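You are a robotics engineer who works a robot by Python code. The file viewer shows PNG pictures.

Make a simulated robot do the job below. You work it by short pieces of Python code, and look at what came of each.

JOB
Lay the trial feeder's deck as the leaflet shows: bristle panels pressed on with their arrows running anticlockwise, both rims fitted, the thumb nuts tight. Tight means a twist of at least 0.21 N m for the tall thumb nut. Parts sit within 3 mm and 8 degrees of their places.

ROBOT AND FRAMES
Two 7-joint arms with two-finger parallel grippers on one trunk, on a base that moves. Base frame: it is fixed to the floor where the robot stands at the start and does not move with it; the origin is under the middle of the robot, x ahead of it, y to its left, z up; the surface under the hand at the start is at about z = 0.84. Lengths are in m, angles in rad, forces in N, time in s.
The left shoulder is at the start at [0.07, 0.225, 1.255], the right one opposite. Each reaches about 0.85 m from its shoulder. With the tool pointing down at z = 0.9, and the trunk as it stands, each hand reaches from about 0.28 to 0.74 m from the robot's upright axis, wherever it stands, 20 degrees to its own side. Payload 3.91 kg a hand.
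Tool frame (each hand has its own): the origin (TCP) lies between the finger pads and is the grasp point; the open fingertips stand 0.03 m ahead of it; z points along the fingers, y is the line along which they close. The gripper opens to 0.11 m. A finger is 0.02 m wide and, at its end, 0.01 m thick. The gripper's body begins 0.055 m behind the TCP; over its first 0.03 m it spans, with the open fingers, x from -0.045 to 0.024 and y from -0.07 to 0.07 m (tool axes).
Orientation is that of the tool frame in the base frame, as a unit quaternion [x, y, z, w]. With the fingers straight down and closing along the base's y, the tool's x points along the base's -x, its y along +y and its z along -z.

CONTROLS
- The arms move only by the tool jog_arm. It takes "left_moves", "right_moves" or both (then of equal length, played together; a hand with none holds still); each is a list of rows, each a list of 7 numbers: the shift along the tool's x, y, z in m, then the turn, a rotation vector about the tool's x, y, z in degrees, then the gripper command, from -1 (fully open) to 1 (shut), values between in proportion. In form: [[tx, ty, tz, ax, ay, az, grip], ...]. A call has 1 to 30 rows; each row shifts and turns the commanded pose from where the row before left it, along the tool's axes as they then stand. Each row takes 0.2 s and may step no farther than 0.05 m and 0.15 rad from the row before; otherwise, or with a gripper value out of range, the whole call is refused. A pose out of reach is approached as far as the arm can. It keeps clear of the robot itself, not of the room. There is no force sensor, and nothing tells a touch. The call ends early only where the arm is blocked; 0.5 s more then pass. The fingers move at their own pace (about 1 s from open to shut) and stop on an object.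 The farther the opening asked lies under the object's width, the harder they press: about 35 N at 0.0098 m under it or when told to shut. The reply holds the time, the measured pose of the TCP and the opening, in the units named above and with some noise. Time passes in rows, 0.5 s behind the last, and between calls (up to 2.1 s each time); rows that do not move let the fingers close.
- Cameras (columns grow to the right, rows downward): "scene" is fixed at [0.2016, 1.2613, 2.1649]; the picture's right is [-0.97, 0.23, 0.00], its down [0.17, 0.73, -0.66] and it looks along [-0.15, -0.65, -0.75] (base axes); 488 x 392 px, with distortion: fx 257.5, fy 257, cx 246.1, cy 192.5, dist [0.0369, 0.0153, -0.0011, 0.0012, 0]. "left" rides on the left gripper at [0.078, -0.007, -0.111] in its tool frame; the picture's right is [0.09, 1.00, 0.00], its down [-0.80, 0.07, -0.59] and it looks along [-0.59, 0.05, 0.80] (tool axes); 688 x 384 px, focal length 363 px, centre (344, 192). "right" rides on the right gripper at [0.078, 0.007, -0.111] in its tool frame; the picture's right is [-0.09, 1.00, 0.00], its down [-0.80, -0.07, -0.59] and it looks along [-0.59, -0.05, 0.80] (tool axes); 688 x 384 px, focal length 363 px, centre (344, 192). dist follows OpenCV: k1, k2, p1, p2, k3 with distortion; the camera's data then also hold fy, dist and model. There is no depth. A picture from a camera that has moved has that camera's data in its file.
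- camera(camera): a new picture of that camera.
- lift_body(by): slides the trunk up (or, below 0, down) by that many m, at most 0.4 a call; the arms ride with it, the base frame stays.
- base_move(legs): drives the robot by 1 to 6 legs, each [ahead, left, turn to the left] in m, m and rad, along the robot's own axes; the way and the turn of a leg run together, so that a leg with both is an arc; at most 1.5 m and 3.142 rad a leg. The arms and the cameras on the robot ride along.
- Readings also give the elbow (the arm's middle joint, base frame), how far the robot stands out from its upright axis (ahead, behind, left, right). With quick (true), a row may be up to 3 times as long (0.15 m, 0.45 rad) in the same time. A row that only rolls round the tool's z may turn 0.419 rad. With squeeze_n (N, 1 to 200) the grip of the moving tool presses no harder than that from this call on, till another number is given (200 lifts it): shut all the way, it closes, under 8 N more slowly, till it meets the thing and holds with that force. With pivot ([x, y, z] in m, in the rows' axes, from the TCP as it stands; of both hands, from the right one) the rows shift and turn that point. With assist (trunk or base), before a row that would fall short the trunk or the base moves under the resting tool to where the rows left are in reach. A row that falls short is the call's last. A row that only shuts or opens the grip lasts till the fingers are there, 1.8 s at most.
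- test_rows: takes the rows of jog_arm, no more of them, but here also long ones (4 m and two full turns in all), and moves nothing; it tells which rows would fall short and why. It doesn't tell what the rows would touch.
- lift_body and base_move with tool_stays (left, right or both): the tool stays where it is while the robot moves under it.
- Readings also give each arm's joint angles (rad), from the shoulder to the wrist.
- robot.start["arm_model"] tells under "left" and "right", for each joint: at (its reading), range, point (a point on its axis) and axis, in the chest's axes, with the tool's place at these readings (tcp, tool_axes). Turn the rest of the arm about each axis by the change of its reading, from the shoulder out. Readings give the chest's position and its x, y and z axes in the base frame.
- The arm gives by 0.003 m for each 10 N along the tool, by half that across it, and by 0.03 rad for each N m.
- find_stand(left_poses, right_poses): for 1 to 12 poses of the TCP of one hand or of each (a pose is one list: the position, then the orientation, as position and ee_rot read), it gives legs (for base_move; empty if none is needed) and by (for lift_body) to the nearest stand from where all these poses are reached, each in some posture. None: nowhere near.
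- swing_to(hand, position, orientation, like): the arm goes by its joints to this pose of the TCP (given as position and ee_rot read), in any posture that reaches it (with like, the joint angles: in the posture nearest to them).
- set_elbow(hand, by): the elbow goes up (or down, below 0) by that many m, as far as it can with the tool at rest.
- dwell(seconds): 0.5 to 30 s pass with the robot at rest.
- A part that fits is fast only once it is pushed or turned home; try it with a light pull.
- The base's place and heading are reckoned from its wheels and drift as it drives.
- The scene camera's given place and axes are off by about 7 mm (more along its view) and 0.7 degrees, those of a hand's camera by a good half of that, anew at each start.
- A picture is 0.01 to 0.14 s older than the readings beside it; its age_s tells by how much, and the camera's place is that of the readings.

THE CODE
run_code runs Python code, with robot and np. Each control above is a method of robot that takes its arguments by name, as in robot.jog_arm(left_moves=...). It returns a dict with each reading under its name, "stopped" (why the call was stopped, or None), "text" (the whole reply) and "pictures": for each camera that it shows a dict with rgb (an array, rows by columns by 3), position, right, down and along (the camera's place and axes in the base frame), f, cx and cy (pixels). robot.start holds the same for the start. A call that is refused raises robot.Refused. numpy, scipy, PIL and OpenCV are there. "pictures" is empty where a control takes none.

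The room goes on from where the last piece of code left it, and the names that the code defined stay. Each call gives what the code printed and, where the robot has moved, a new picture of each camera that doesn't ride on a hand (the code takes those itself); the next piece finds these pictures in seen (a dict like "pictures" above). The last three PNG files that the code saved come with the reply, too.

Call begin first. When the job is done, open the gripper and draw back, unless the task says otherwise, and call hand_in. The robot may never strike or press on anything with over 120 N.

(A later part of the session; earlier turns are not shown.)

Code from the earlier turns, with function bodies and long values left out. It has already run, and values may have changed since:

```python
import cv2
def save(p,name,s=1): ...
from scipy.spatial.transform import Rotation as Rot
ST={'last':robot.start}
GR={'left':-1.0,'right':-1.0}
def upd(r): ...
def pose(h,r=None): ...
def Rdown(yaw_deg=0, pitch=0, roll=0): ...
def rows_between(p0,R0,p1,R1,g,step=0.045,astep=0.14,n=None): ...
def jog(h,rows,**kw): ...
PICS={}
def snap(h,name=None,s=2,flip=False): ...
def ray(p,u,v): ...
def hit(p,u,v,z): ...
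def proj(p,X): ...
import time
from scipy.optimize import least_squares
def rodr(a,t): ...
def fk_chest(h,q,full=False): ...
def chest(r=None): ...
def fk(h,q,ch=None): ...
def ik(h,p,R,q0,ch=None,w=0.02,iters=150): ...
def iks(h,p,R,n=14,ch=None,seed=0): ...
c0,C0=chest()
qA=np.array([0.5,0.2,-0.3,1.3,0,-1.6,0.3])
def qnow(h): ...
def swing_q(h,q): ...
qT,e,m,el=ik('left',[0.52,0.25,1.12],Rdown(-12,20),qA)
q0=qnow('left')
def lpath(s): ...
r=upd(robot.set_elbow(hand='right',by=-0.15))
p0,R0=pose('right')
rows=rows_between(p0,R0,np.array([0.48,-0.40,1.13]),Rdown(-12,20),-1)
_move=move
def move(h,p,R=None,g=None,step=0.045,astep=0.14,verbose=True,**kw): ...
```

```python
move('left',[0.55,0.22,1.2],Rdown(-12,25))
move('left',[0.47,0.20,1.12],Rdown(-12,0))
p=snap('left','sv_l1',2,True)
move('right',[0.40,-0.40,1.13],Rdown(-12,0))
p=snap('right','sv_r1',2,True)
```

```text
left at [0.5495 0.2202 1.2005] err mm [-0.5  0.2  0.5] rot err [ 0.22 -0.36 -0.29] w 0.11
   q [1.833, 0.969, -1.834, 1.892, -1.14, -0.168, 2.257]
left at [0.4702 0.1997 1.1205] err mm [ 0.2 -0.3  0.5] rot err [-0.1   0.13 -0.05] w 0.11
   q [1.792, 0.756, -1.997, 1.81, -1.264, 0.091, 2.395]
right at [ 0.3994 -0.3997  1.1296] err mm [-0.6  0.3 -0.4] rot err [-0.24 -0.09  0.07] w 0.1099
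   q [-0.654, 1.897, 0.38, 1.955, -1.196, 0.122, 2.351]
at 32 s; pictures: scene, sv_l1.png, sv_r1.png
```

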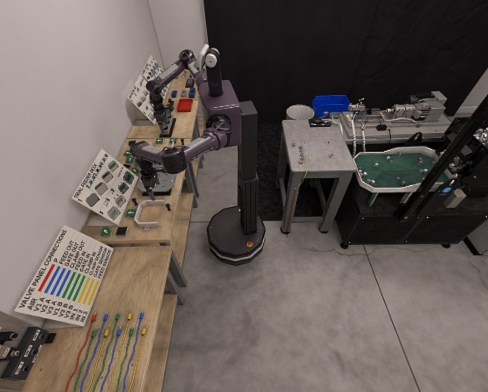

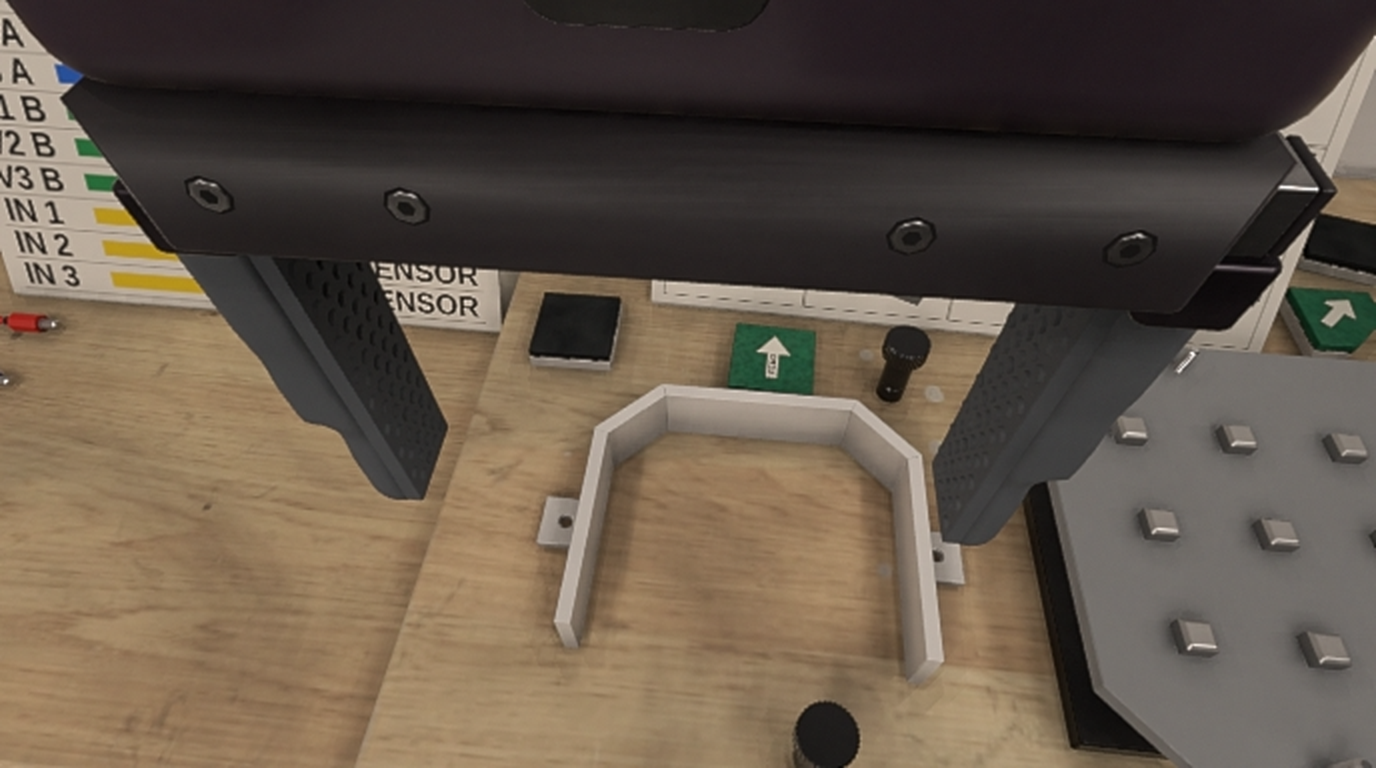

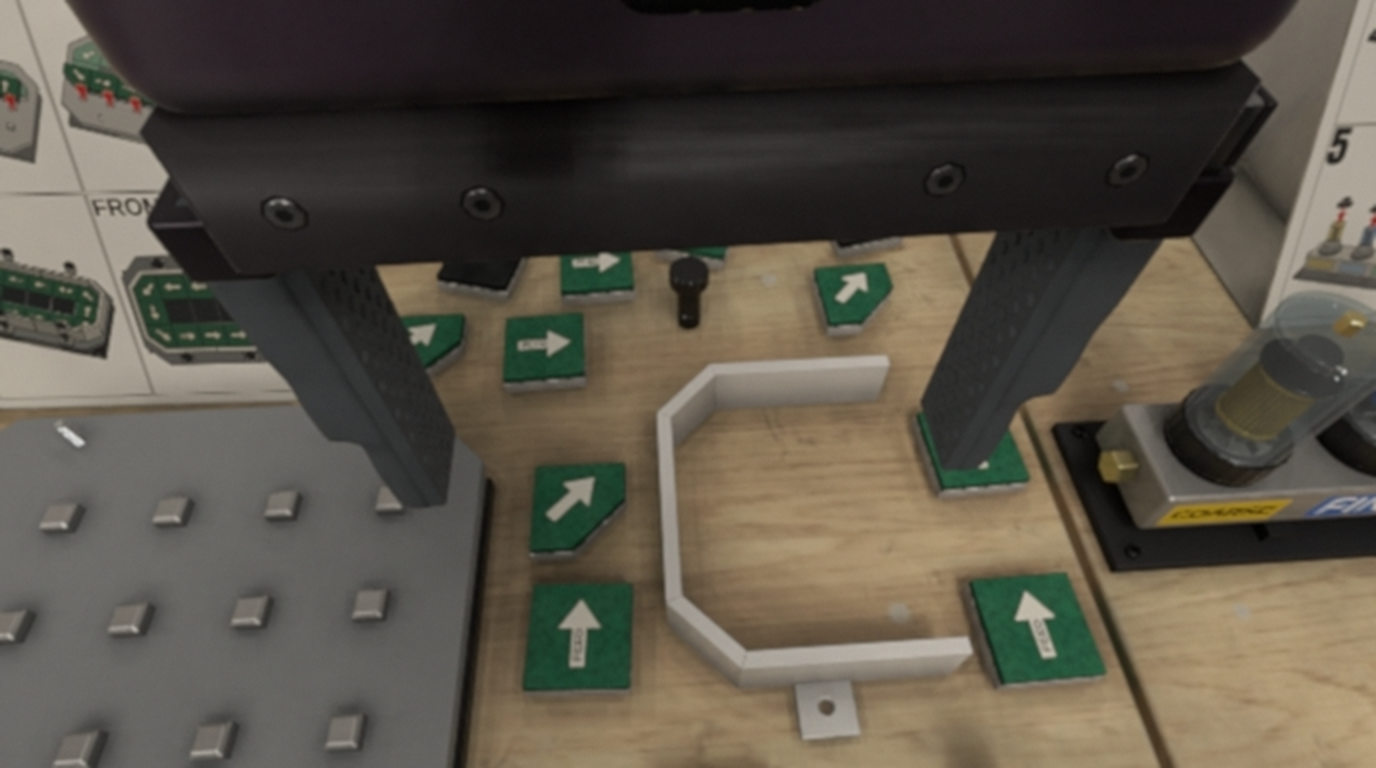

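```python
qH=np.array([1.79,0.75,-2.0,1.8,-1.2,0.09,0.0])
for dz in [0.17,0.08,0.0,-0.08]:
  for z in [0.88,1.0]:
    print('dz',dz,'z',z)
    for x in [0.35,0.45,0.55,0.65,0.72]:
        s=''
        for y in [-0.2,-0.1,0,0.1,0.2,0.3,0.4]:
            q,e,m,el=ik('left',[x,y,z],Rdown(180),qH,(c0+[0,0,dz],C0),iters=40)
            s+=' %5.2f'%m if e<1e-3 else '   -  '
        print(x,s)
def ortho(p,z,x0,x1,y0,y1,res=0.001,yaw=0,origin=(0,0)):
    # up = +x', left = +y'
    xs=np.arange(x1,x0,-res); ys=np.arange(y1,y0,-res)
    X,Y=np.meshgrid(xs,ys,indexing='ij'); c,s=np.cos(np.radians(yaw)),np.sin(np.radians(yaw))
    P=np.stack([origin[0]+c*X-s*Y,origin[1]+s*X+c*Y,np.full_like(X,z)],-1).reshape(-1,3)
    uv=proj(p,P).reshape(len(xs),len(ys),2).astype(np.float32)
    return cv2.remap(p['rgb'],uv[...,0]-0.5,uv[...,1]-0.5,cv2.INTER_CUBIC)
def grid(im,x0,x1,y0,y1,res,st=0.05):
    im=im.copy()
    for x in np.arange(np.ceil(x0/st)*st,x1,st):
        r_=int(round((x1-x)/res)); cv2.line(im,(0,r_),(12,r_),(255,255,0),1); cv2.putText(im,'%.3g'%round(x,3),(14,r_+4),0,0.4,(255,255,0),1)
        for y in np.arange(np.ceil(y0/st)*st,y1,st): cv2.drawMarker(im,(int(round((y1-y)/res)),r_),(255,0,0),0,5)
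    for y in np.arange(np.ceil(y0/st)*st,y1,st):
        c_=int(round((y1-y)/res)); cv2.putText(im,'%.3g'%round(y,3),(c_-15,12),0,0.4,(255,255,0),1)
    return im
B=(0.25,0.85,-0.7,0.45)
save(grid(ortho(PICS['sv_r1'],0.85,*B),*B,0.001),'o1.png'); save(grid(ortho(PICS['sv_l1'],0.85,*B),*B,0.001),'o2.png')
```

```text
dz 0.17 z 0.88
0.35    -    0.25  0.42  0.49  0.57  0.65  0.70
0.45    -    0.06  0.43  0.48  0.53  0.58  0.62
0.55    -     -     -    0.46  0.50  0.53  0.50
0.65    -     -     -     -     -     -     -  
0.72    -     -     -     -     -     -     -  
dz 0.17 z 1.0
0.35    -    0.25  0.36  0.36  0.35  0.37  0.41
0.45    -    0.20  0.36  0.37  0.37  0.37  0.38
0.55    -     -    0.32  0.36  0.37  0.38  0.38
0.65    -     -     -     -    0.10  0.05   -  
0.72    -     -     -     -     -     -     -  
dz 0.08 z 0.88
0.35    -    0.26  0.37  0.38  0.40  0.44  0.49
0.45    -    0.19  0.36  0.39  0.40  0.42  0.44
0.55    -     -    0.30  0.38  0.40  0.41  0.42
0.65    -     -     -     -     -     -     -  
0.72    -     -     -     -     -     -     -  
dz 0.08 z 1.0
0.35    -    0.25  0.38  0.34  0.26  0.16  0.12
0.45    -    0.22  0.36  0.34  0.30  0.24  0.20
0.55    -    0.01  0.31  0.33  0.31  0.28  0.26
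0.65    -     -     -    0.16  0.29  0.29   -  
0.72    -     -     -     -     -     -     -  
dz 0.0 z 0.88
0.35    -    0.25  0.37  0.35  0.29  0.25  0.25
0.45    -    0.22  0.36  0.35  0.33  0.30  0.28
0.55    -     -    0.31  0.34  0.33  0.32  0.31
0.65    -     -     -    0.06  0.30  0.24   -  
0.72    -     -     -     -     -     -     -  
dz 0.0 z 1.0
0.35    -    0.28  0.39  0.28  0.20  0.01   -  
0.45    -    0.24  0.36  0.33  0.25  0.15  0.06
0.55    -    0.04  0.31  0.31  0.27  0.22  0.17
0.65    -     -     -    0.16  0.24  0.21   -  
0.72    -     -     -     -     -     -     -  
dz -0.08 z 0.88
0.35    -    0.26  0.39  0.32  0.23  0.08   -  
0.45    -    0.23  0.36  0.34  0.27  0.19  0.12
0.55    -    0.03  0.31  0.32  0.29  0.25  0.21
0.65    -     -     -    0.18  0.27  0.25   -  
0.72    -     -     -     -     -     -     -  
dz -0.08 z 1.0
0.35    -    0.32  0.38  0.26  0.15   -     -  
0.45    -    0.24  0.36  0.31  0.22  0.10  0.00
0.55    -    0.03  0.31  0.29  0.24  0.17  0.11
0.65    -     -     -    0.02  0.08  0.01   -  
0.72    -     -     -     -     -     -     -
at 32 s; pictures: o1.png, o2.png
```

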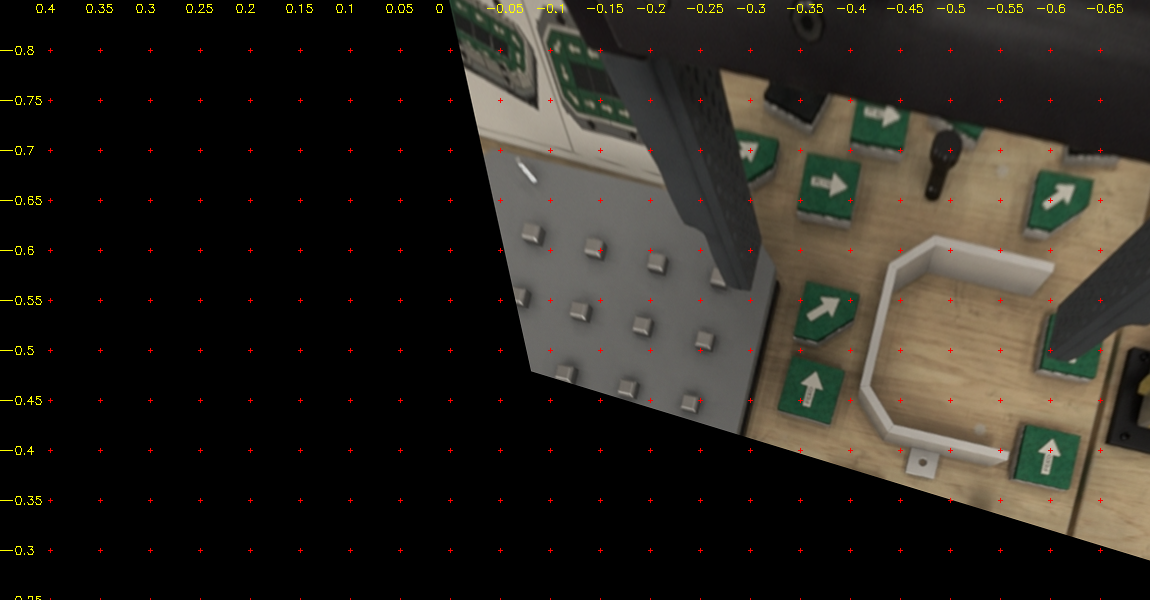

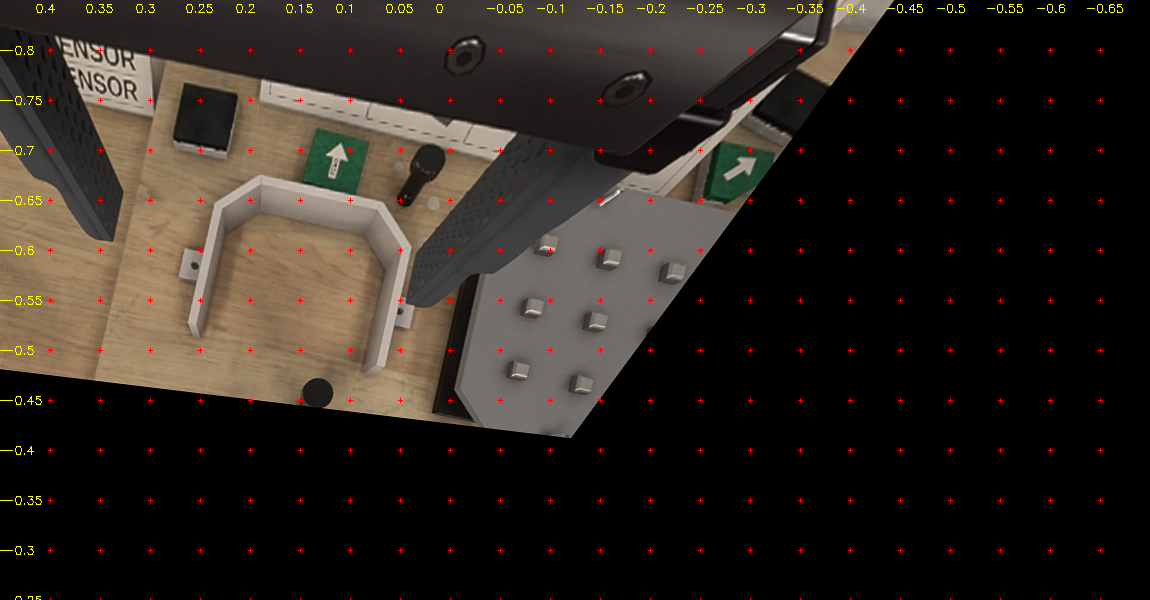

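```python
move('right',[0.33,-0.36,1.27],Rdown(10,0))
move('left',[0.42,0.17,1.16],Rdown(0,0))
r=upd(robot.base_move(legs=[[0,0,-0.22],[0.03,-0.16,0]])); print(r['text'])
p=snap('left','sv_l2',2,True)
```

```text
right at [ 0.3305 -0.3612  1.2715] err mm [ 0.5 -1.2  1.5] rot err [ 0.21  0.25 -0.13] w 0.1099
   q [0.168, 2.211, -0.059, 2.306, -1.201, 0.546, 2.164]
left at [0.4202 0.1698 1.1592] err mm [ 0.2 -0.2 -0.8] rot err [ 0.11 -0.11  0.34] w 0.11
   q [1.927, 0.759, -1.998, 2.04, -1.297, 0.143, 2.822]
clock: 37.2
left_position: [0.4433, -0.0866, 1.1603]
left_ee_rot: [0.112, 0.994, -0.001, 0.0]
left_gripper_width: 0.11
left_joint angles: [1.929, 0.757, -1.991, 2.058, -1.3, 0.141, 2.838]
left_elbow: [0.367, 0.1828, 1.4993]
right_position: [0.2373, -0.5854, 1.2714]
right_ee_rot: [0.027, 1.0, 0.003, -0.002]
right_gripper_width: 0.1099
right_joint angles: [0.202, 2.204, -0.089, 2.318, -1.208, 0.543, 2.155]
right_elbow: [-0.0563, -0.6297, 1.6053]
trunk travel left (down, up): [-0.921, 0.019]
robot x, y, heading: [-0.0104, -0.1567, -0.223]
stands out: [0.468, 0.265, 0.494, 0.547]
chest position: [0.0053, -0.1611, 1.4256]
chest axes: [[0.9747, -0.2234, -0.0072], [0.2234, 0.9747, -0.0013], [0.0073, -0.0003, 1.0]]
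at 37 s; pictures: scene, sv_l2.png
```

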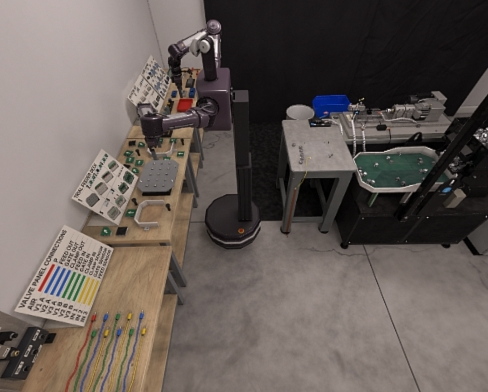

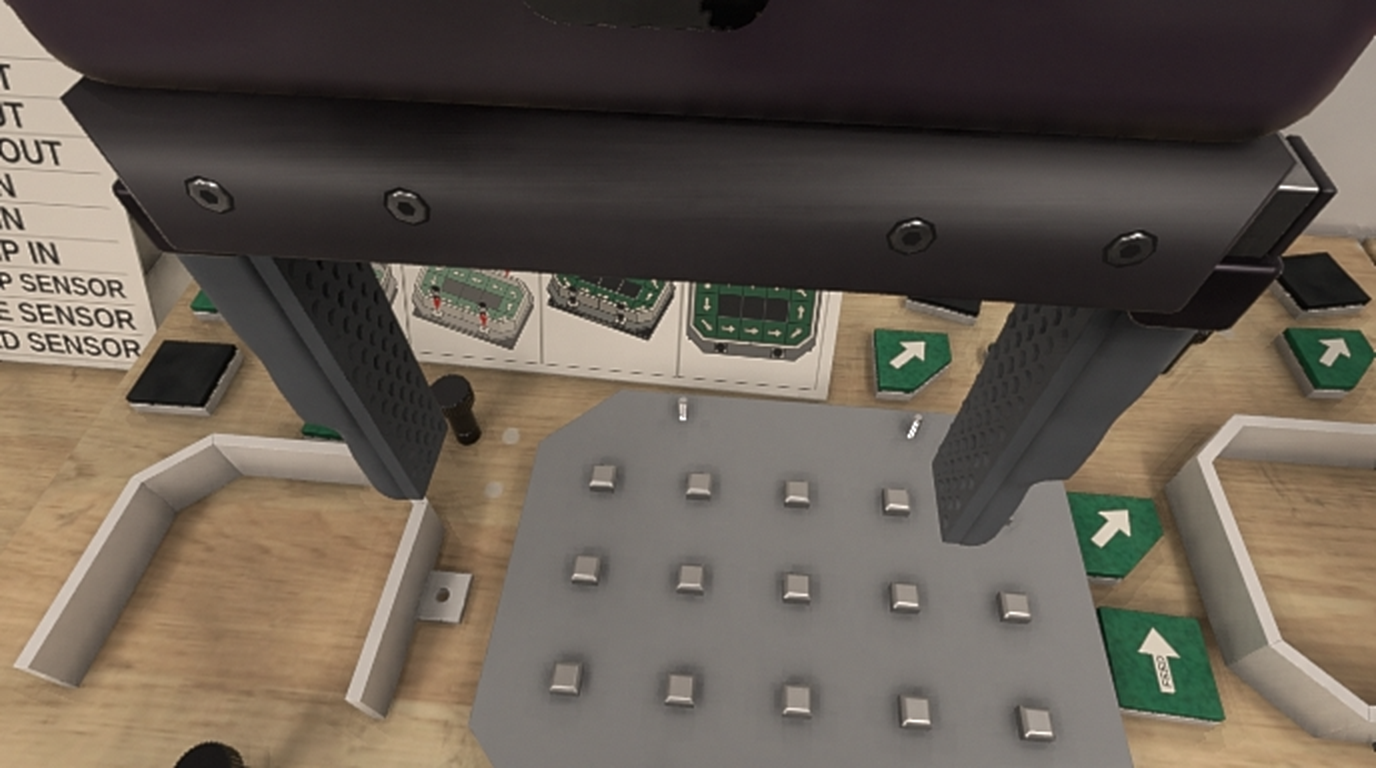

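```python
SG={'left':1,'right':-1}
def yaw_of(R):
    x=R.apply([-1,0,0]); return np.degrees(np.arctan2(x[1],x[0]))
def wrap(a): return (a+180)%360-180
def plan(h,p,R,g=None,step=0.04,astep=0.14,start=None):
    p0,R0,j7=start or (*pose(h),qnow(h)[6])
    p=np.array(p,float); y0,y1=yaw_of(R0),yaw_of(R); d=wrap(y1-y0)
    cands=[d,d-360*np.sign(d)]
    d=min(cands,key=lambda dd:abs(j7+SG[h]*np.radians(dd)) if abs(j7+SG[h]*np.radians(cands[0]))>3.0 else abs(dd))
    T0=Rot.from_euler('z',-y0,degrees=True)*R0; T1=Rot.from_euler('z',-y1,degrees=True)*R; rv=(T0.inv()*T1).as_rotvec()
    n=max(1,int(np.ceil(max(np.linalg.norm(p-p0)/step,(abs(np.radians(d))+np.linalg.norm(rv))/astep))))
    rows=[];Rc=R0
    for i in range(1,n+1):
        Rn=Rot.from_euler('z',y0+d*i/n,degrees=True)*T0*Rot.from_rotvec(rv*i/n)
        rows.append([*map(float,Rc.inv().apply((p-p0)/n)),*map(float,np.degrees((Rc.inv()*Rn).as_rotvec())),float(GR[h] if g is None else g)]); Rc=Rn
    return rows
def short(r): return [ln for ln in r['text'].split('\n') if 'out of reach' in ln or 'block' in ln or 'short' in ln]
class Bad(Exception): pass
def go(h,p,R=None,g=None,step=0.04,astep=0.14,v=True,strict=True,**kw):
    if R is None: R=pose(h)[1]
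    if g is not None: GR[h]=g
    rows=plan(h,p,R,None,step,astep)
    for i in range(0,len(rows),30):
        r=jog(h,rows[i:i+30],**kw)
        if r['stopped'] or short(r):
            print('!!',r['stopped'],short(r),r[h+'_position'],r[h+'_joint angles'])
            if strict: raise Bad()
            break
    p1,R1=pose(h)
    if v: print(h,p1.round(4),'e',((p1-p)*1000).round(1),'re',np.degrees((R1*R.inv()).as_rotvec()).round(2),'w',r[h+'_gripper_width'],'q',np.round(r[h+'_joint angles'],2))
    return r
def Rz(a): return Rot.from_euler('z',a,degrees=True)
def snap(h,name=None,s=2,flip=True,show=True):
    r=robot.camera(camera=h); p=dict(r['pictures'][h]); upd(r)
    p['tcp']=pose(h); p['hand']=h; p['q']=qnow(h); p['keys']=list(r.keys())
    if name:
        PICS[name]=p
        a=p['rgb'][::-1,::-1] if flip else p['rgb']
        if show: save(np.ascontiguousarray(a),name+'.png',s)
    return p
t=time.time()
for i in range(4):
    p=snap('left'); print(p['position'],p['along'],p['right'],p['age_s'])
print(p['keys'],time.time()-t)
for i in range(4):
    r=upd(robot.dwell(seconds=0.5)); print(r['left_position'],r['left_ee_rot'],r['left_joint angles'],r['chest position'])
p=PICS['sv_l2']
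print(hit(p,688-797/2,384-588/2,0.875))
```

```text
[ 0.3643 -0.0771  1.2717] [ 0.5891 -0.0812 -0.804 ] [0.1372 0.9906 0.0004] 0.083
[ 0.3643 -0.0771  1.2717] [ 0.5891 -0.0812 -0.804 ] [0.1372 0.9906 0.0004] 0.083
[ 0.3643 -0.0771  1.2717] [ 0.5891 -0.0812 -0.804 ] [0.1372 0.9906 0.0004] 0.083
[ 0.3643 -0.0771  1.2717] [ 0.5891 -0.0812 -0.804 ] [0.1372 0.9906 0.0004] 0.083
['stopped', 'text', 'taken', 'pictures'] 2.3238818645477295
[0.4429, -0.0854, 1.1598] [0.11, 0.994, -0.001, 0.001] [1.93, 0.759, -1.993, 2.058, -1.3, 0.141, 2.838] [0.004, -0.1573, 1.4258]
[0.4429, -0.085, 1.1596] [0.11, 0.994, -0.001, 0.0] [1.93, 0.761, -1.993, 2.059, -1.3, 0.141, 2.838] [0.0042, -0.1572, 1.4258]
[0.4432, -0.0855, 1.1596] [0.11, 0.994, -0.001, 0.0] [1.93, 0.759, -1.993, 2.058, -1.3, 0.141, 2.838] [0.0044, -0.1577, 1.4258]
[0.4431, -0.0855, 1.1597] [0.11, 0.994, -0.001, 0.0] [1.93, 0.759, -1.993, 2.058, -1.3, 0.141, 2.838] [0.0043, -0.1577, 1.4258]
[ 0.5052 -0.1583  0.875 ]
at 39 s; pictures: scene
```

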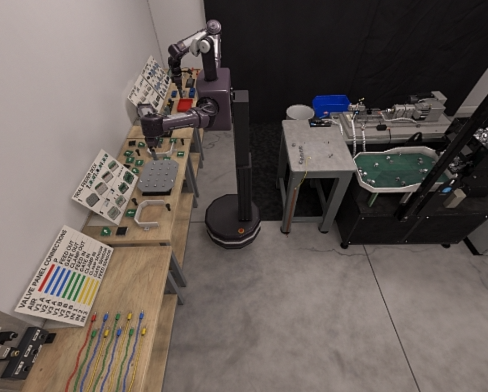

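```python
HD=-12.6
def view_pose(c,yaw,h,pitch=0,roll=0,ang=22):
    # TCP pose so that point c is seen 'ang' deg from the tool axis, camera h above c
    R=Rdown(yaw,pitch,roll); d=R.apply([-np.sin(np.radians(ang)),0,np.cos(np.radians(ang))])
    cam=np.array(c)-d*h/(-d[2]); return cam-R.apply([0.078,0,-0.111]),R
cD=np.array([0.50,-0.13,0.87])
r=upd(robot.lift_body(by=-0.05))
CAL=[]
def still(h,name=None,show=False,t=0.5):
    upd(robot.dwell(seconds=t)); return snap(h,name,show=show)
for i,(yw,hh,pt,rl) in enumerate([(-10,0.30,0,0),(-45,0.24,-8,0),(-90,0.30,0,0),(-135,0.24,0,8),(-180,0.30,0,0)]):
    p,R=view_pose(cD,HD+yw,hh,pt,rl)
    go('left',p,R); still('left','cal%d'%i); CAL.append('cal%d'%i)
def sheet(names,fn,cols=2,s=1):
    ims=[PICS[n]['rgb'][::-1,::-1] if isinstance(n,str) else n for n in names]
    while len(ims)%cols: ims.append(np.zeros_like(ims[0]))
    save(np.vstack([np.hstack(ims[i:i+cols]) for i in range(0,len(ims),cols)]),fn,s)
sheet(CAL,'sheet.png')
```

```text
left [ 0.4598 -0.1143  1.0572] e [-0.3 -0.9 -1.8] re [0.02 0.11 0.  ] w 0.11 q [ 1.8   0.63 -2.04  1.9  -1.2   0.07  2.64]
left [ 0.4985 -0.1325  0.9895] e [-2.5 -0.9  0.3] re [-0.02  0.13 -0.2 ] w 0.11 q [ 1.7   0.34 -2.19  1.51 -1.14  0.21  1.94]
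left [ 0.5111 -0.0879  1.0593] e [ 1.7 -0.1  0.3] re [ 0.16 -0.02 -0.15] w 0.11 q [ 1.91  0.61 -2.2   1.77 -1.1   0.18  1.12]
left [ 0.5258 -0.1372  1.    ] e [-0.8 -2.4 -0.1] re [-0.12  0.02  0.08] w 0.11 q [ 1.74  0.29 -2.23  1.42 -1.12  0.29  0.33]
left [ 0.5417 -0.1408  1.0587] e [-0.5 -1.4 -0.3] re [ 0.22 -0.14 -0.03] w 0.11 q [ 1.88  0.42 -2.19  1.56 -1.08  0.27 -0.44]
at 52 s; pictures: scene, sheet.png
```

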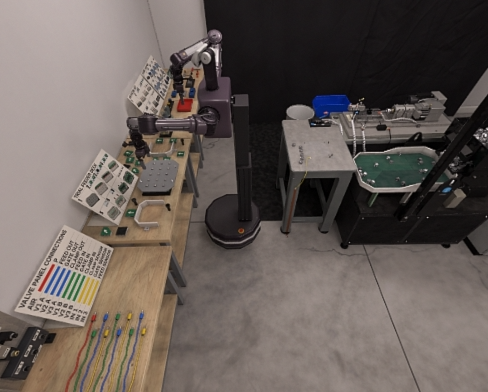

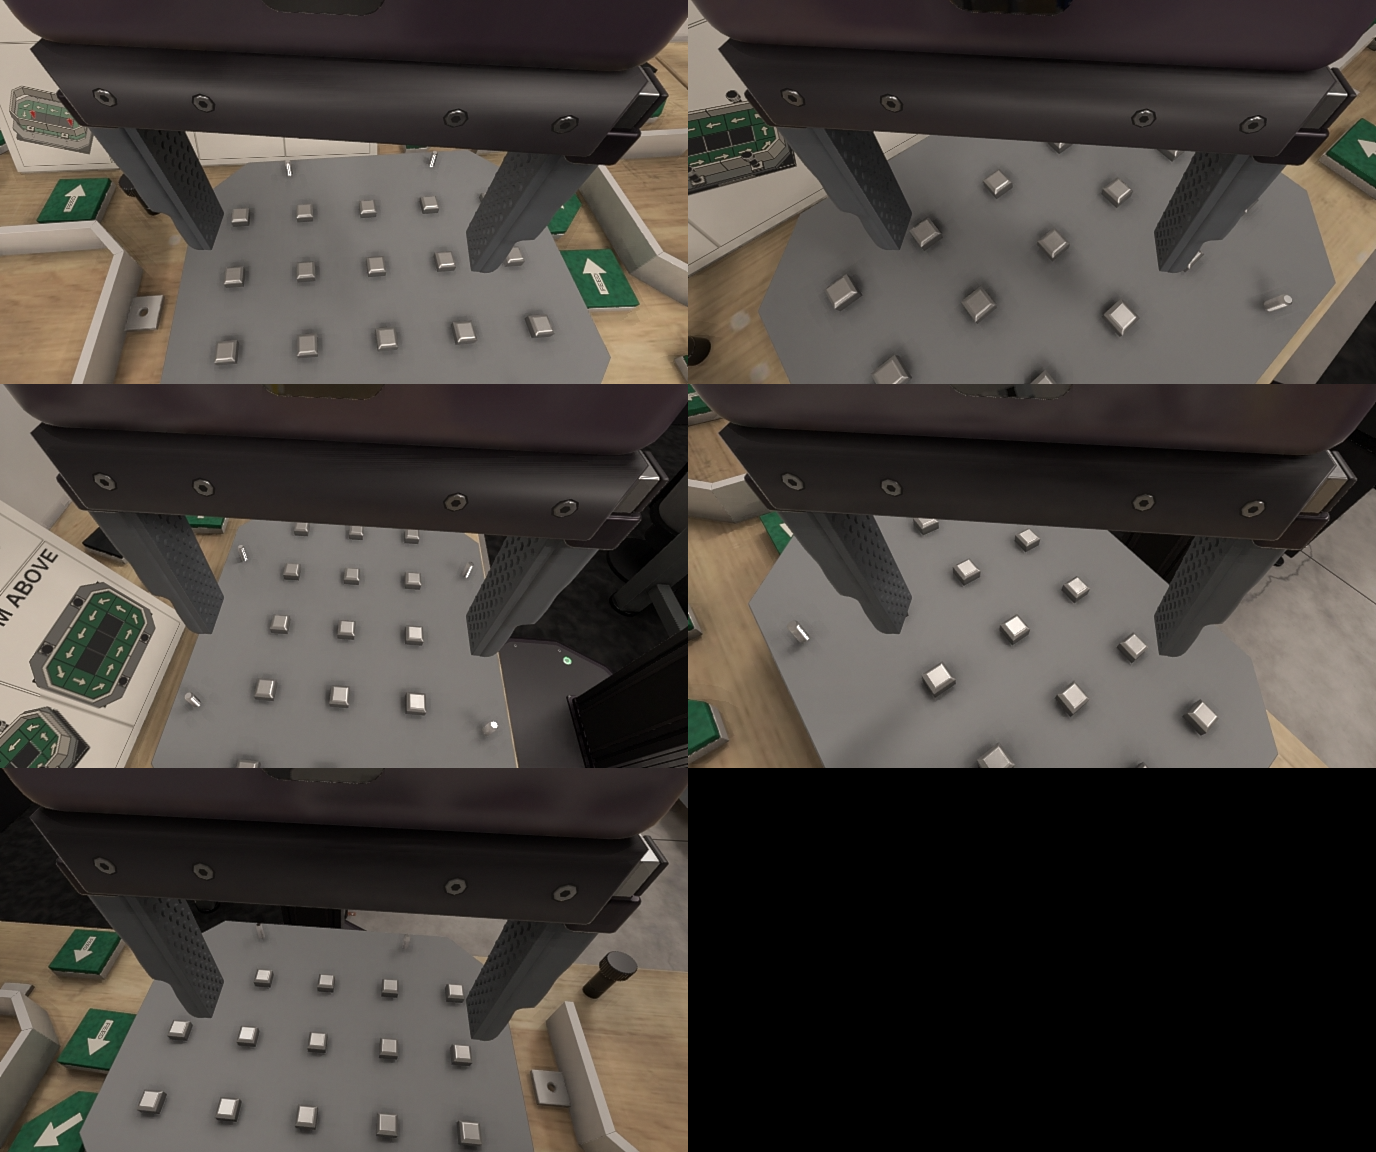

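```python
for i,(yw,hh,pt,rl) in enumerate([(-180,0.20,0,0),(-225,0.26,0,0),(-270,0.30,0,0),(-270,0.20,0,0),(-315,0.22,0,0)],5):
    p,R=view_pose(cD,HD+yw,hh,pt,rl)
    go('left',p,R); still('left','cal%d'%i); CAL.append('cal%d'%i)
sheet(CAL[5:],'sheet.png')
save(np.ascontiguousarray(PICS['cal5']['rgb'][::-1,::-1][150:384,200:550]),'z.png',4)
```

```text
left [ 0.5032 -0.1289  0.9573] e [ 0.5  1.7 -1.7] re [ 0.1  -0.13 -0.03] w 0.11 q [ 1.68  0.43 -2.24  1.59 -0.95  0.08 -0.41]
left [ 0.5134 -0.1518  1.0204] e [-1.1  1.   1.4] re [-0.5   0.28 -0.04] w 0.11 q [ 1.82  0.39 -2.22  1.61 -1.01  0.21 -1.15]
left [ 0.4901 -0.1735  1.0595] e [-0.5 -1.3  0.5] re [0.25 0.05 0.26] w 0.11 q [ 1.92  0.34 -2.22  1.7  -1.02  0.26 -1.8 ]
left [ 0.5014 -0.1332  0.9579] e [ 2.  -0.5 -1.1] re [ 0.04 -0.41 -0.38] w 0.11 q [ 1.66  0.41 -2.24  1.57 -0.94  0.07 -1.98]
left [ 0.4897 -0.1349  0.979 ] e [-1.1  0.9 -0. ] re [-0.03  0.11  0.01] w 0.11 q [ 1.77  0.39 -2.32  1.67 -0.88  0.12 -2.67]
at 64 s; pictures: scene, sheet.png, z.png
```

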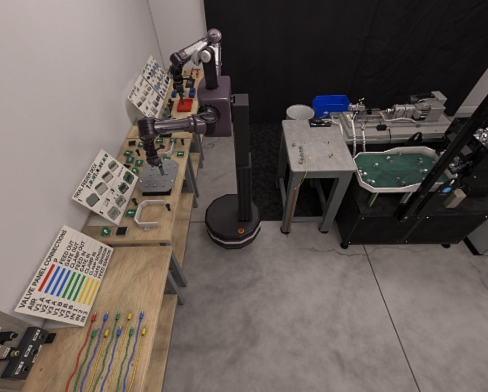

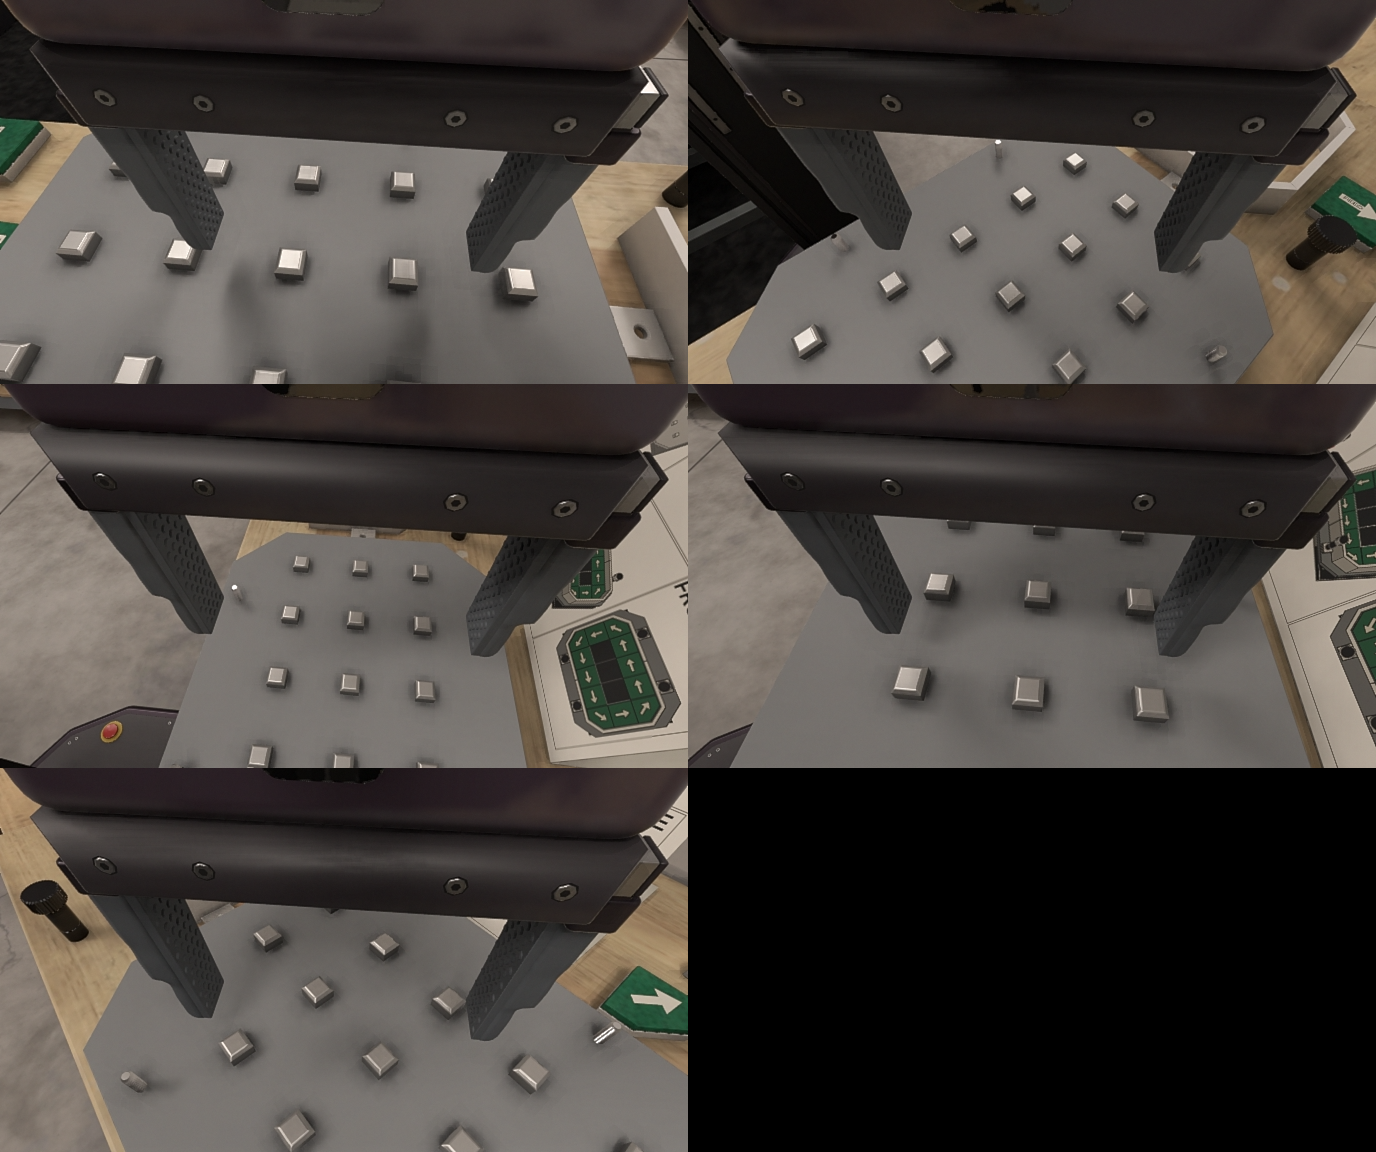

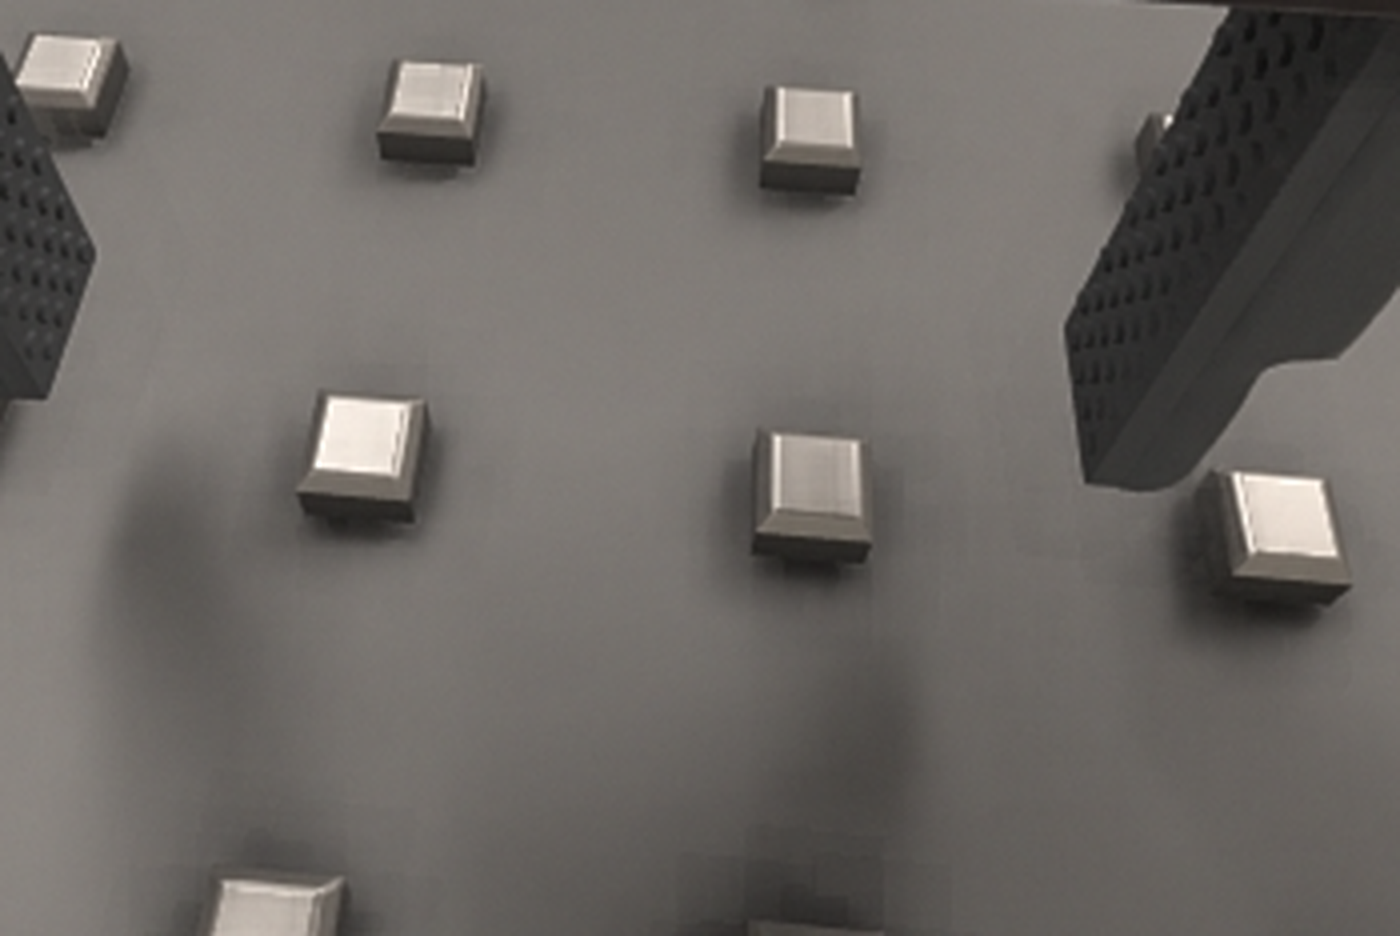

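```python
from scipy import ndimage as ndi
MASK={}
m=np.full((384,688),255,np.uint8)
cv2.fillPoly(m,[np.array([(0,0),(688,0),(688,110),(642,168),(560,168),(505,153),(187,134),(75,130),(25,50),(0,20)])],0)
cv2.fillPoly(m,[np.array([(85,125),(187,130),(226,212),(214,252),(190,251),(165,216),(146,213)])],0)
cv2.fillPoly(m,[np.array([(505,150),(602,163),(538,243),(516,246),(498,275),(468,274),(464,230)])],0)
MASK['left']=cv2.erode(m[::-1,::-1].copy(),np.ones((5,5),np.uint8))
CC={'left':np.zeros(7),'right':np.zeros(7)}
def cam(p,cc=None):
    cc=CC[p['hand']] if cc is None else cc
    M=np.stack([p['right'],p['down'],p['along']],1); U,_,Vt=np.linalg.svd(M); M=U@Vt
    pos=np.array(p['position'])+M@cc[:3]; M=M@Rot.from_rotvec(cc[3:6]).as_matrix()
    return dict(p,position=pos,right=M[:,0],down=M[:,1],along=M[:,2],f=p['f']*(1+cc[6]))
def T2(D,xy,z=None):
    # D=(x,y,yaw_deg); xy in that frame -> base
    xy=np.atleast_2d(xy); c,s=np.cos(np.radians(D[2])),np.sin(np.radians(D[2]))
    o=np.stack([D[0]+c*xy[:,0]-s*xy[:,1],D[1]+s*xy[:,0]+c*xy[:,1]],1)
    if z is not None: o=np.c_[o,np.broadcast_to(z,len(o))]
    return o
def T2inv(D,P):
    P=np.atleast_2d(P); c,s=np.cos(np.radians(D[2])),np.sin(np.radians(D[2])); dx=P[:,0]-D[0]; dy=P[:,1]-D[1]
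    return np.stack([c*dx+s*dy,-s*dx+c*dy],1)
def inmask(p,uv,mask=None):
    mask=MASK[p['hand']] if mask is None else mask
    u=np.floor(uv[:,0]).astype(int); v=np.floor(uv[:,1]).astype(int)
    ok=(u>=2)&(u<686)&(v>=2)&(v<382); o=np.zeros(len(uv),bool); o[ok]=mask[v[ok],u[ok]]>0; return o
def find_peg(pc,D,xy,z,rng=0.008,side=0.012,res=0.0002,mask=None):
    c=T2(D,xy)[0]; hw=rng+side/2+0.003
    cor=T2((c[0],c[1],D[2]),np.array([[1,1],[1,-1],[-1,1],[-1,-1],[0,0]])*(side/2+0.003),z)
    if not inmask(pc,proj(pc,cor),mask).all(): return None
    g=ortho(pc,z,-hw,hw,-hw,hw,res,D[2],c).astype(np.float32).mean(2); g=np.sqrt(g+5)
    gy=ndi.gaussian_filter(g,2,order=(1,0)); gx=ndi.gaussian_filter(g,2,order=(0,1)); k=int(round(side/2/res)); L=int(k*1.6)
    gy=ndi.uniform_filter1d(gy,L,axis=1); gx=ndi.uniform_filter1d(gx,L,axis=0)
    f=lambda a: np.sign(a)*np.sqrt(np.abs(a))
    sc=f(np.roll(gy,k,0))+f(-np.roll(gy,-k,0))+f(np.roll(gx,k,1))+f(-np.roll(gx,-k,1))
    n0=int(round(hw/res)); w=int(rng/res); sub=sc[n0-w:n0+w+1,n0-w:n0+w+1]
    i,j=np.unravel_index(sub.argmax(),sub.shape)
    P=T2((c[0],c[1],D[2]),[[(w-i)*res,(w-j)*res]],z)
    return proj(pc,P)[0],sub.max(),P[0]
B=(-0.16,0.16,-0.2,0.2)
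sheet([grid(ortho(cam(PICS[n]),0.875,*B,0.0008,HD,(0.50,-0.15)),*B,0.0008) for n in ['cal0','cal2','cal4','cal7','cal5','cal9']],'sheet.png',3)
```

```text
at 64 s; pictures: sheet.png
```

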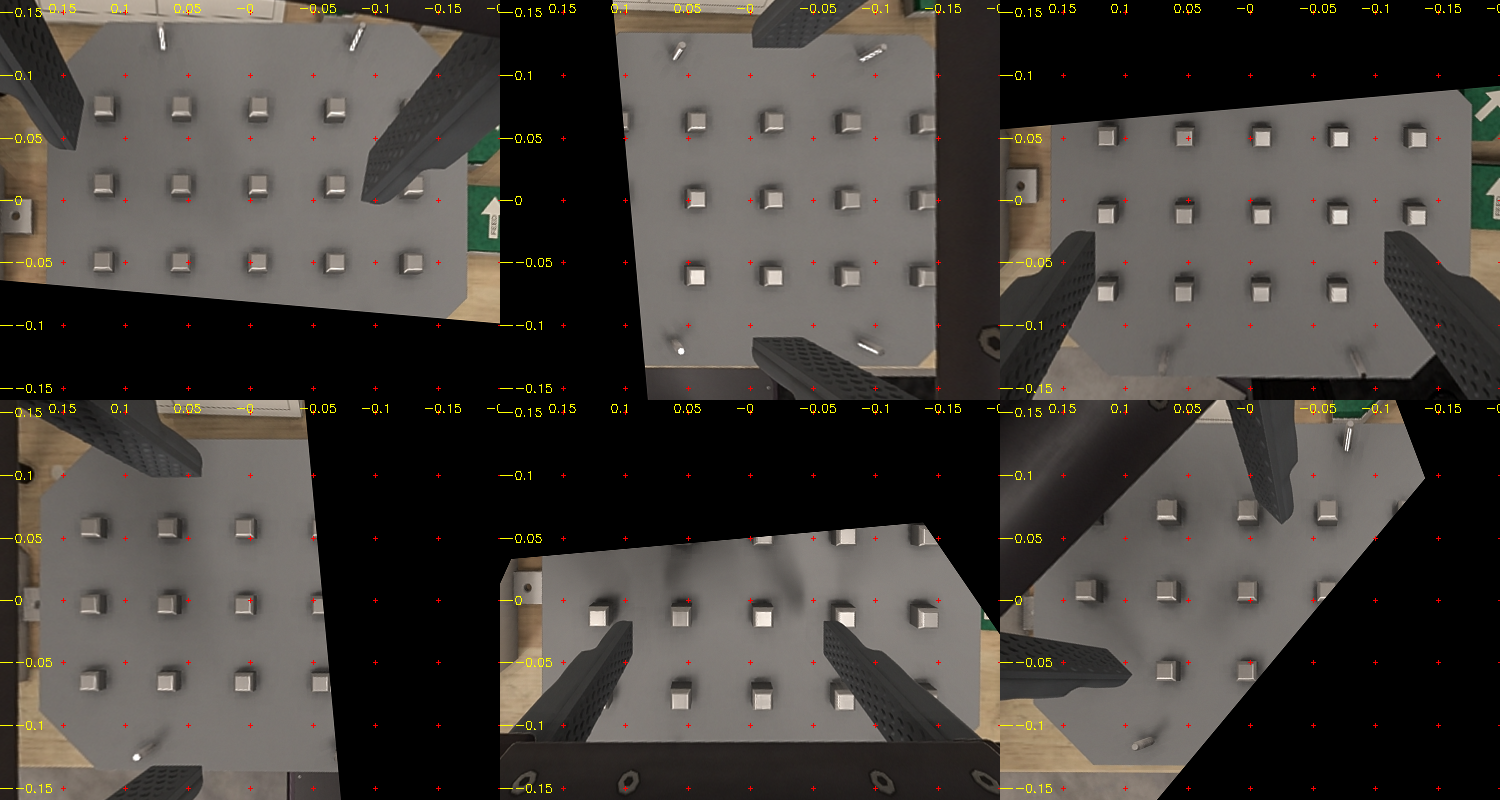

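```python
D=np.array([0.499,-0.157,HD-0.3]); PIT=0.056; ZP=0.903; SIDE=0.0105
IJ=[(i,j) for i in (1,0,-1) for j in (2,1,0,-1,-2)]
def detect(names,rng):
    obs=[]
    for n in names:
        pc=cam(PICS[n])
        for ij in IJ:
            o=find_peg(pc,D,np.array(ij)*PIT,ZP,rng,SIDE)
            if o is not None: obs.append((n,ij,o[0],o[1]))
    return obs
def calib(obs,h,fitf=False):
    def res(x):
        cc=np.r_[x[:6],x[11] if fitf else 0]; cs={n:cam(PICS[n],cc) for n in set(o[0] for o in obs)}
        e=[proj(cs[n],T2(x[6:9],np.array(ij)*x[9],x[10]))[0]-uv for n,ij,uv,s in obs]
        return np.r_[np.concatenate(e),x[:3]/0.01,x[3:6]/0.02,x[11]/0.01]
    s=least_squares(res,np.r_[CC[h][:6],D,PIT,ZP,0],loss='soft_l1',f_scale=0.5,x_scale=[.001]*3+[.003]*3+[.001,.001,.2,.0002,.001,.003])
    return s
for rng in [0.009,0.003,0.002]:
    obs=detect(CAL,rng); s=calib(obs,'left'); x=s.x
    CC['left']=np.r_[x[:6],0]; D=x[6:9].copy(); PIT=x[9]; ZP=x[10]
    e=s.fun[:2*len(obs)].reshape(-1,2); print(len(obs),x,'rms',np.sqrt((e**2).sum(1).mean()),np.median(np.linalg.norm(e,axis=1)))
for n in CAL:
    k=[i for i,o in enumerate(obs) if o[0]==n]; print(n,len(k),e[k].mean(0).round(2),e[k].std(0).round(2))
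print(np.sqrt(np.diag(np.linalg.inv(s.jac.T@s.jac)))*0.5)
print(calib(obs,'left',True).x)
B=(-0.16,0.16,-0.2,0.2)
sheet([grid(ortho(cam(PICS[n]),ZP,*B,0.0008,D[2],D[:2]),*B,0.0008,PIT) for n in ['cal0','cal2','cal4','cal7','cal5','cal9']],'sheet.png',3)
```

```text
81 [  0.0011  -0.0033   0.0025  -0.007   -0.0098   0.0054   0.4978  -0.1538 -13.3598   0.0562   0.9012   0.    ] rms 1.309302534083416 1.1996318201664111
80 [  0.0013  -0.0036   0.0022  -0.0075  -0.0107   0.0063   0.4978  -0.1538 -13.4108   0.0563   0.9009   0.    ] rms 1.2824278965602098 1.1027469879067153
80 [  0.0013  -0.0035   0.0022  -0.0071  -0.0106   0.0061   0.4978  -0.1539 -13.3859   0.0563   0.9006   0.    ] rms 1.2505036326959476 1.055962022833657
cal0 13 [-0.05 -0.96] [0.25 0.95]
cal1 6 [0.26 0.21] [0.75 1.01]
cal2 9 [ 1.26 -0.87] [0.19 0.25]
cal3 7 [0.08 0.64] [0.19 0.13]
cal4 11 [-0.46  0.11] [0.36 0.13]
cal5 5 [ 0.46 -0.18] [0.28 0.2 ]
cal6 9 [1.04 0.71] [0.38 0.27]
cal7 9 [-1.54  0.4 ] [0.36 0.22]
cal8 5 [-0.25 -1.19] [0.52 0.39]
cal9 6 [-0.78  0.32] [0.81 0.41]
[0.0004 0.0008 0.0016 0.0012 0.0025 0.0058 0.0002 0.0001 0.3725 0.0002 0.0012 0.005 ]
[  0.0013  -0.0035   0.0022  -0.007   -0.0107   0.0062   0.4978  -0.1539 -13.3893   0.0563   0.9006   0.0003]
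at 64 s; pictures: sheet.png
```

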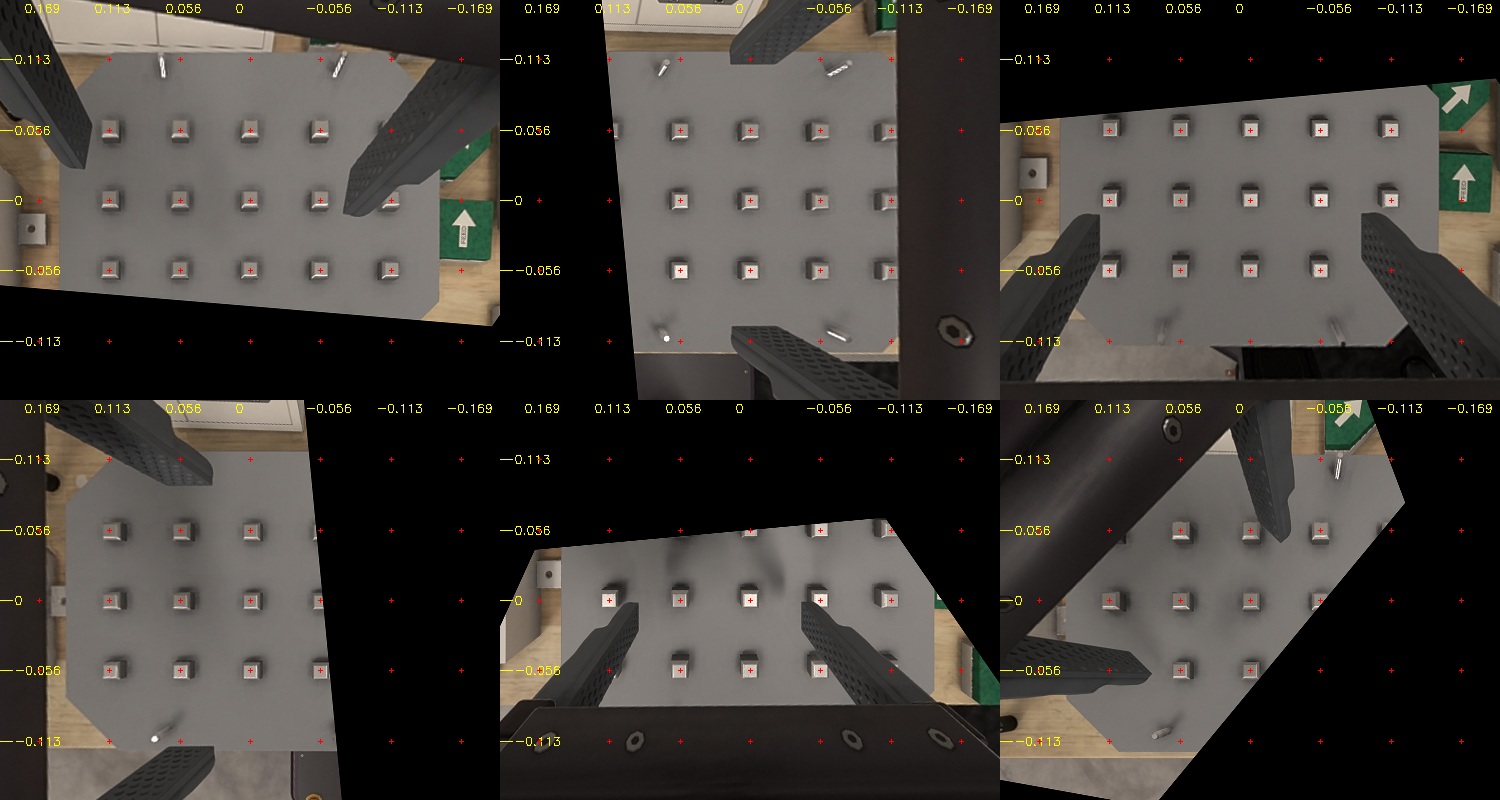

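```python
Ps=[];Rs=[];U=[]
for i in range(8):
    p=still('left'); pc=cam(p,np.zeros(7)); Ps.append(pc['position']); Rs.append(np.stack([pc['right'],pc['down'],pc['along']],1))
    pc=cam(p); o=[find_peg(pc,D,np.array(ij)*PIT,ZP,0.002,SIDE) for ij in IJ]
    U.append(np.mean([a[0] for a in o if a is not None],0))
    print(ST['last']['left_position'],pc['position'],np.degrees(Rot.from_matrix(Rs[-1]@Rs[0].T).as_rotvec()),U[-1],np.mean([a[2][:2]-T2(D,np.array(ij)*PIT)[0] for a,ij in zip(o,IJ) if a is not None],0)*1000)
for i in range(3):
    r=jog('left',[[0,0,0,0,0,0,-1]]); print(r['left_position'],r['left_ee_rot'])
for i in range(4):
    r=jog('left',[[0,0,-0.001,0,0,0,-1]]); print(r['left_position'],r['left_ee_rot'])
```

```text
[0.4896, -0.1348, 0.9789] [ 0.4255 -0.1824  1.0872] [0. 0. 0.] [335.9939 145.3483] [-0.5204  0.2609]
[0.4896, -0.1348, 0.979] [ 0.4255 -0.1824  1.0872] [ 0.0014 -0.0018 -0.0023] [336.1416 145.4042] [-0.5374  0.3335]
[0.4896, -0.1348, 0.9789] [ 0.4255 -0.1824  1.0872] [ 0.0017 -0.     -0.0041] [336.1398 145.413 ] [-0.5374  0.3335]
[0.4896, -0.1348, 0.979] [ 0.4255 -0.1824  1.0872] [ 0.0014 -0.0018 -0.0023] [336.1416 145.4042] [-0.5374  0.3335]
[0.4896, -0.1348, 0.979] [ 0.4255 -0.1824  1.0872] [ 0.0031 -0.0018 -0.0041] [336.1394 145.3977] [-0.5374  0.3335]
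[0.4896, -0.1348, 0.9789] [ 0.4255 -0.1824  1.0872] [ 0.0017 -0.     -0.0058] [336.1457 145.4133] [-0.5374  0.3335]
[0.4896, -0.1348, 0.979] [ 0.4255 -0.1824  1.0872] [ 0.0031 -0.0018 -0.0058] [336.1453 145.398 ] [-0.5374  0.3335]
[0.4896, -0.1348, 0.9789] [ 0.4255 -0.1824  1.0872] [ 0.0017 -0.     -0.0041] [336.1398 145.413 ] [-0.5374  0.3335]
[0.4896, -0.1348, 0.9789] [-0.279, 0.96, 0.0, -0.001]
[0.4896, -0.1348, 0.9789] [-0.279, 0.96, 0.0, -0.001]
[0.4896, -0.1348, 0.9789] [-0.279, 0.96, 0.0, -0.001]
[0.489, -0.1356, 0.9796] [-0.279, 0.96, 0.0, -0.001]
[0.4894, -0.1349, 0.9806] [-0.279, 0.96, 0.0, -0.001]
[0.4892, -0.1347, 0.9821] [-0.279, 0.96, 0.0, -0.001]
[0.4907, -0.1344, 0.9824] [-0.279, 0.96, 0.0, -0.001]
at 71 s; pictures: scene
```

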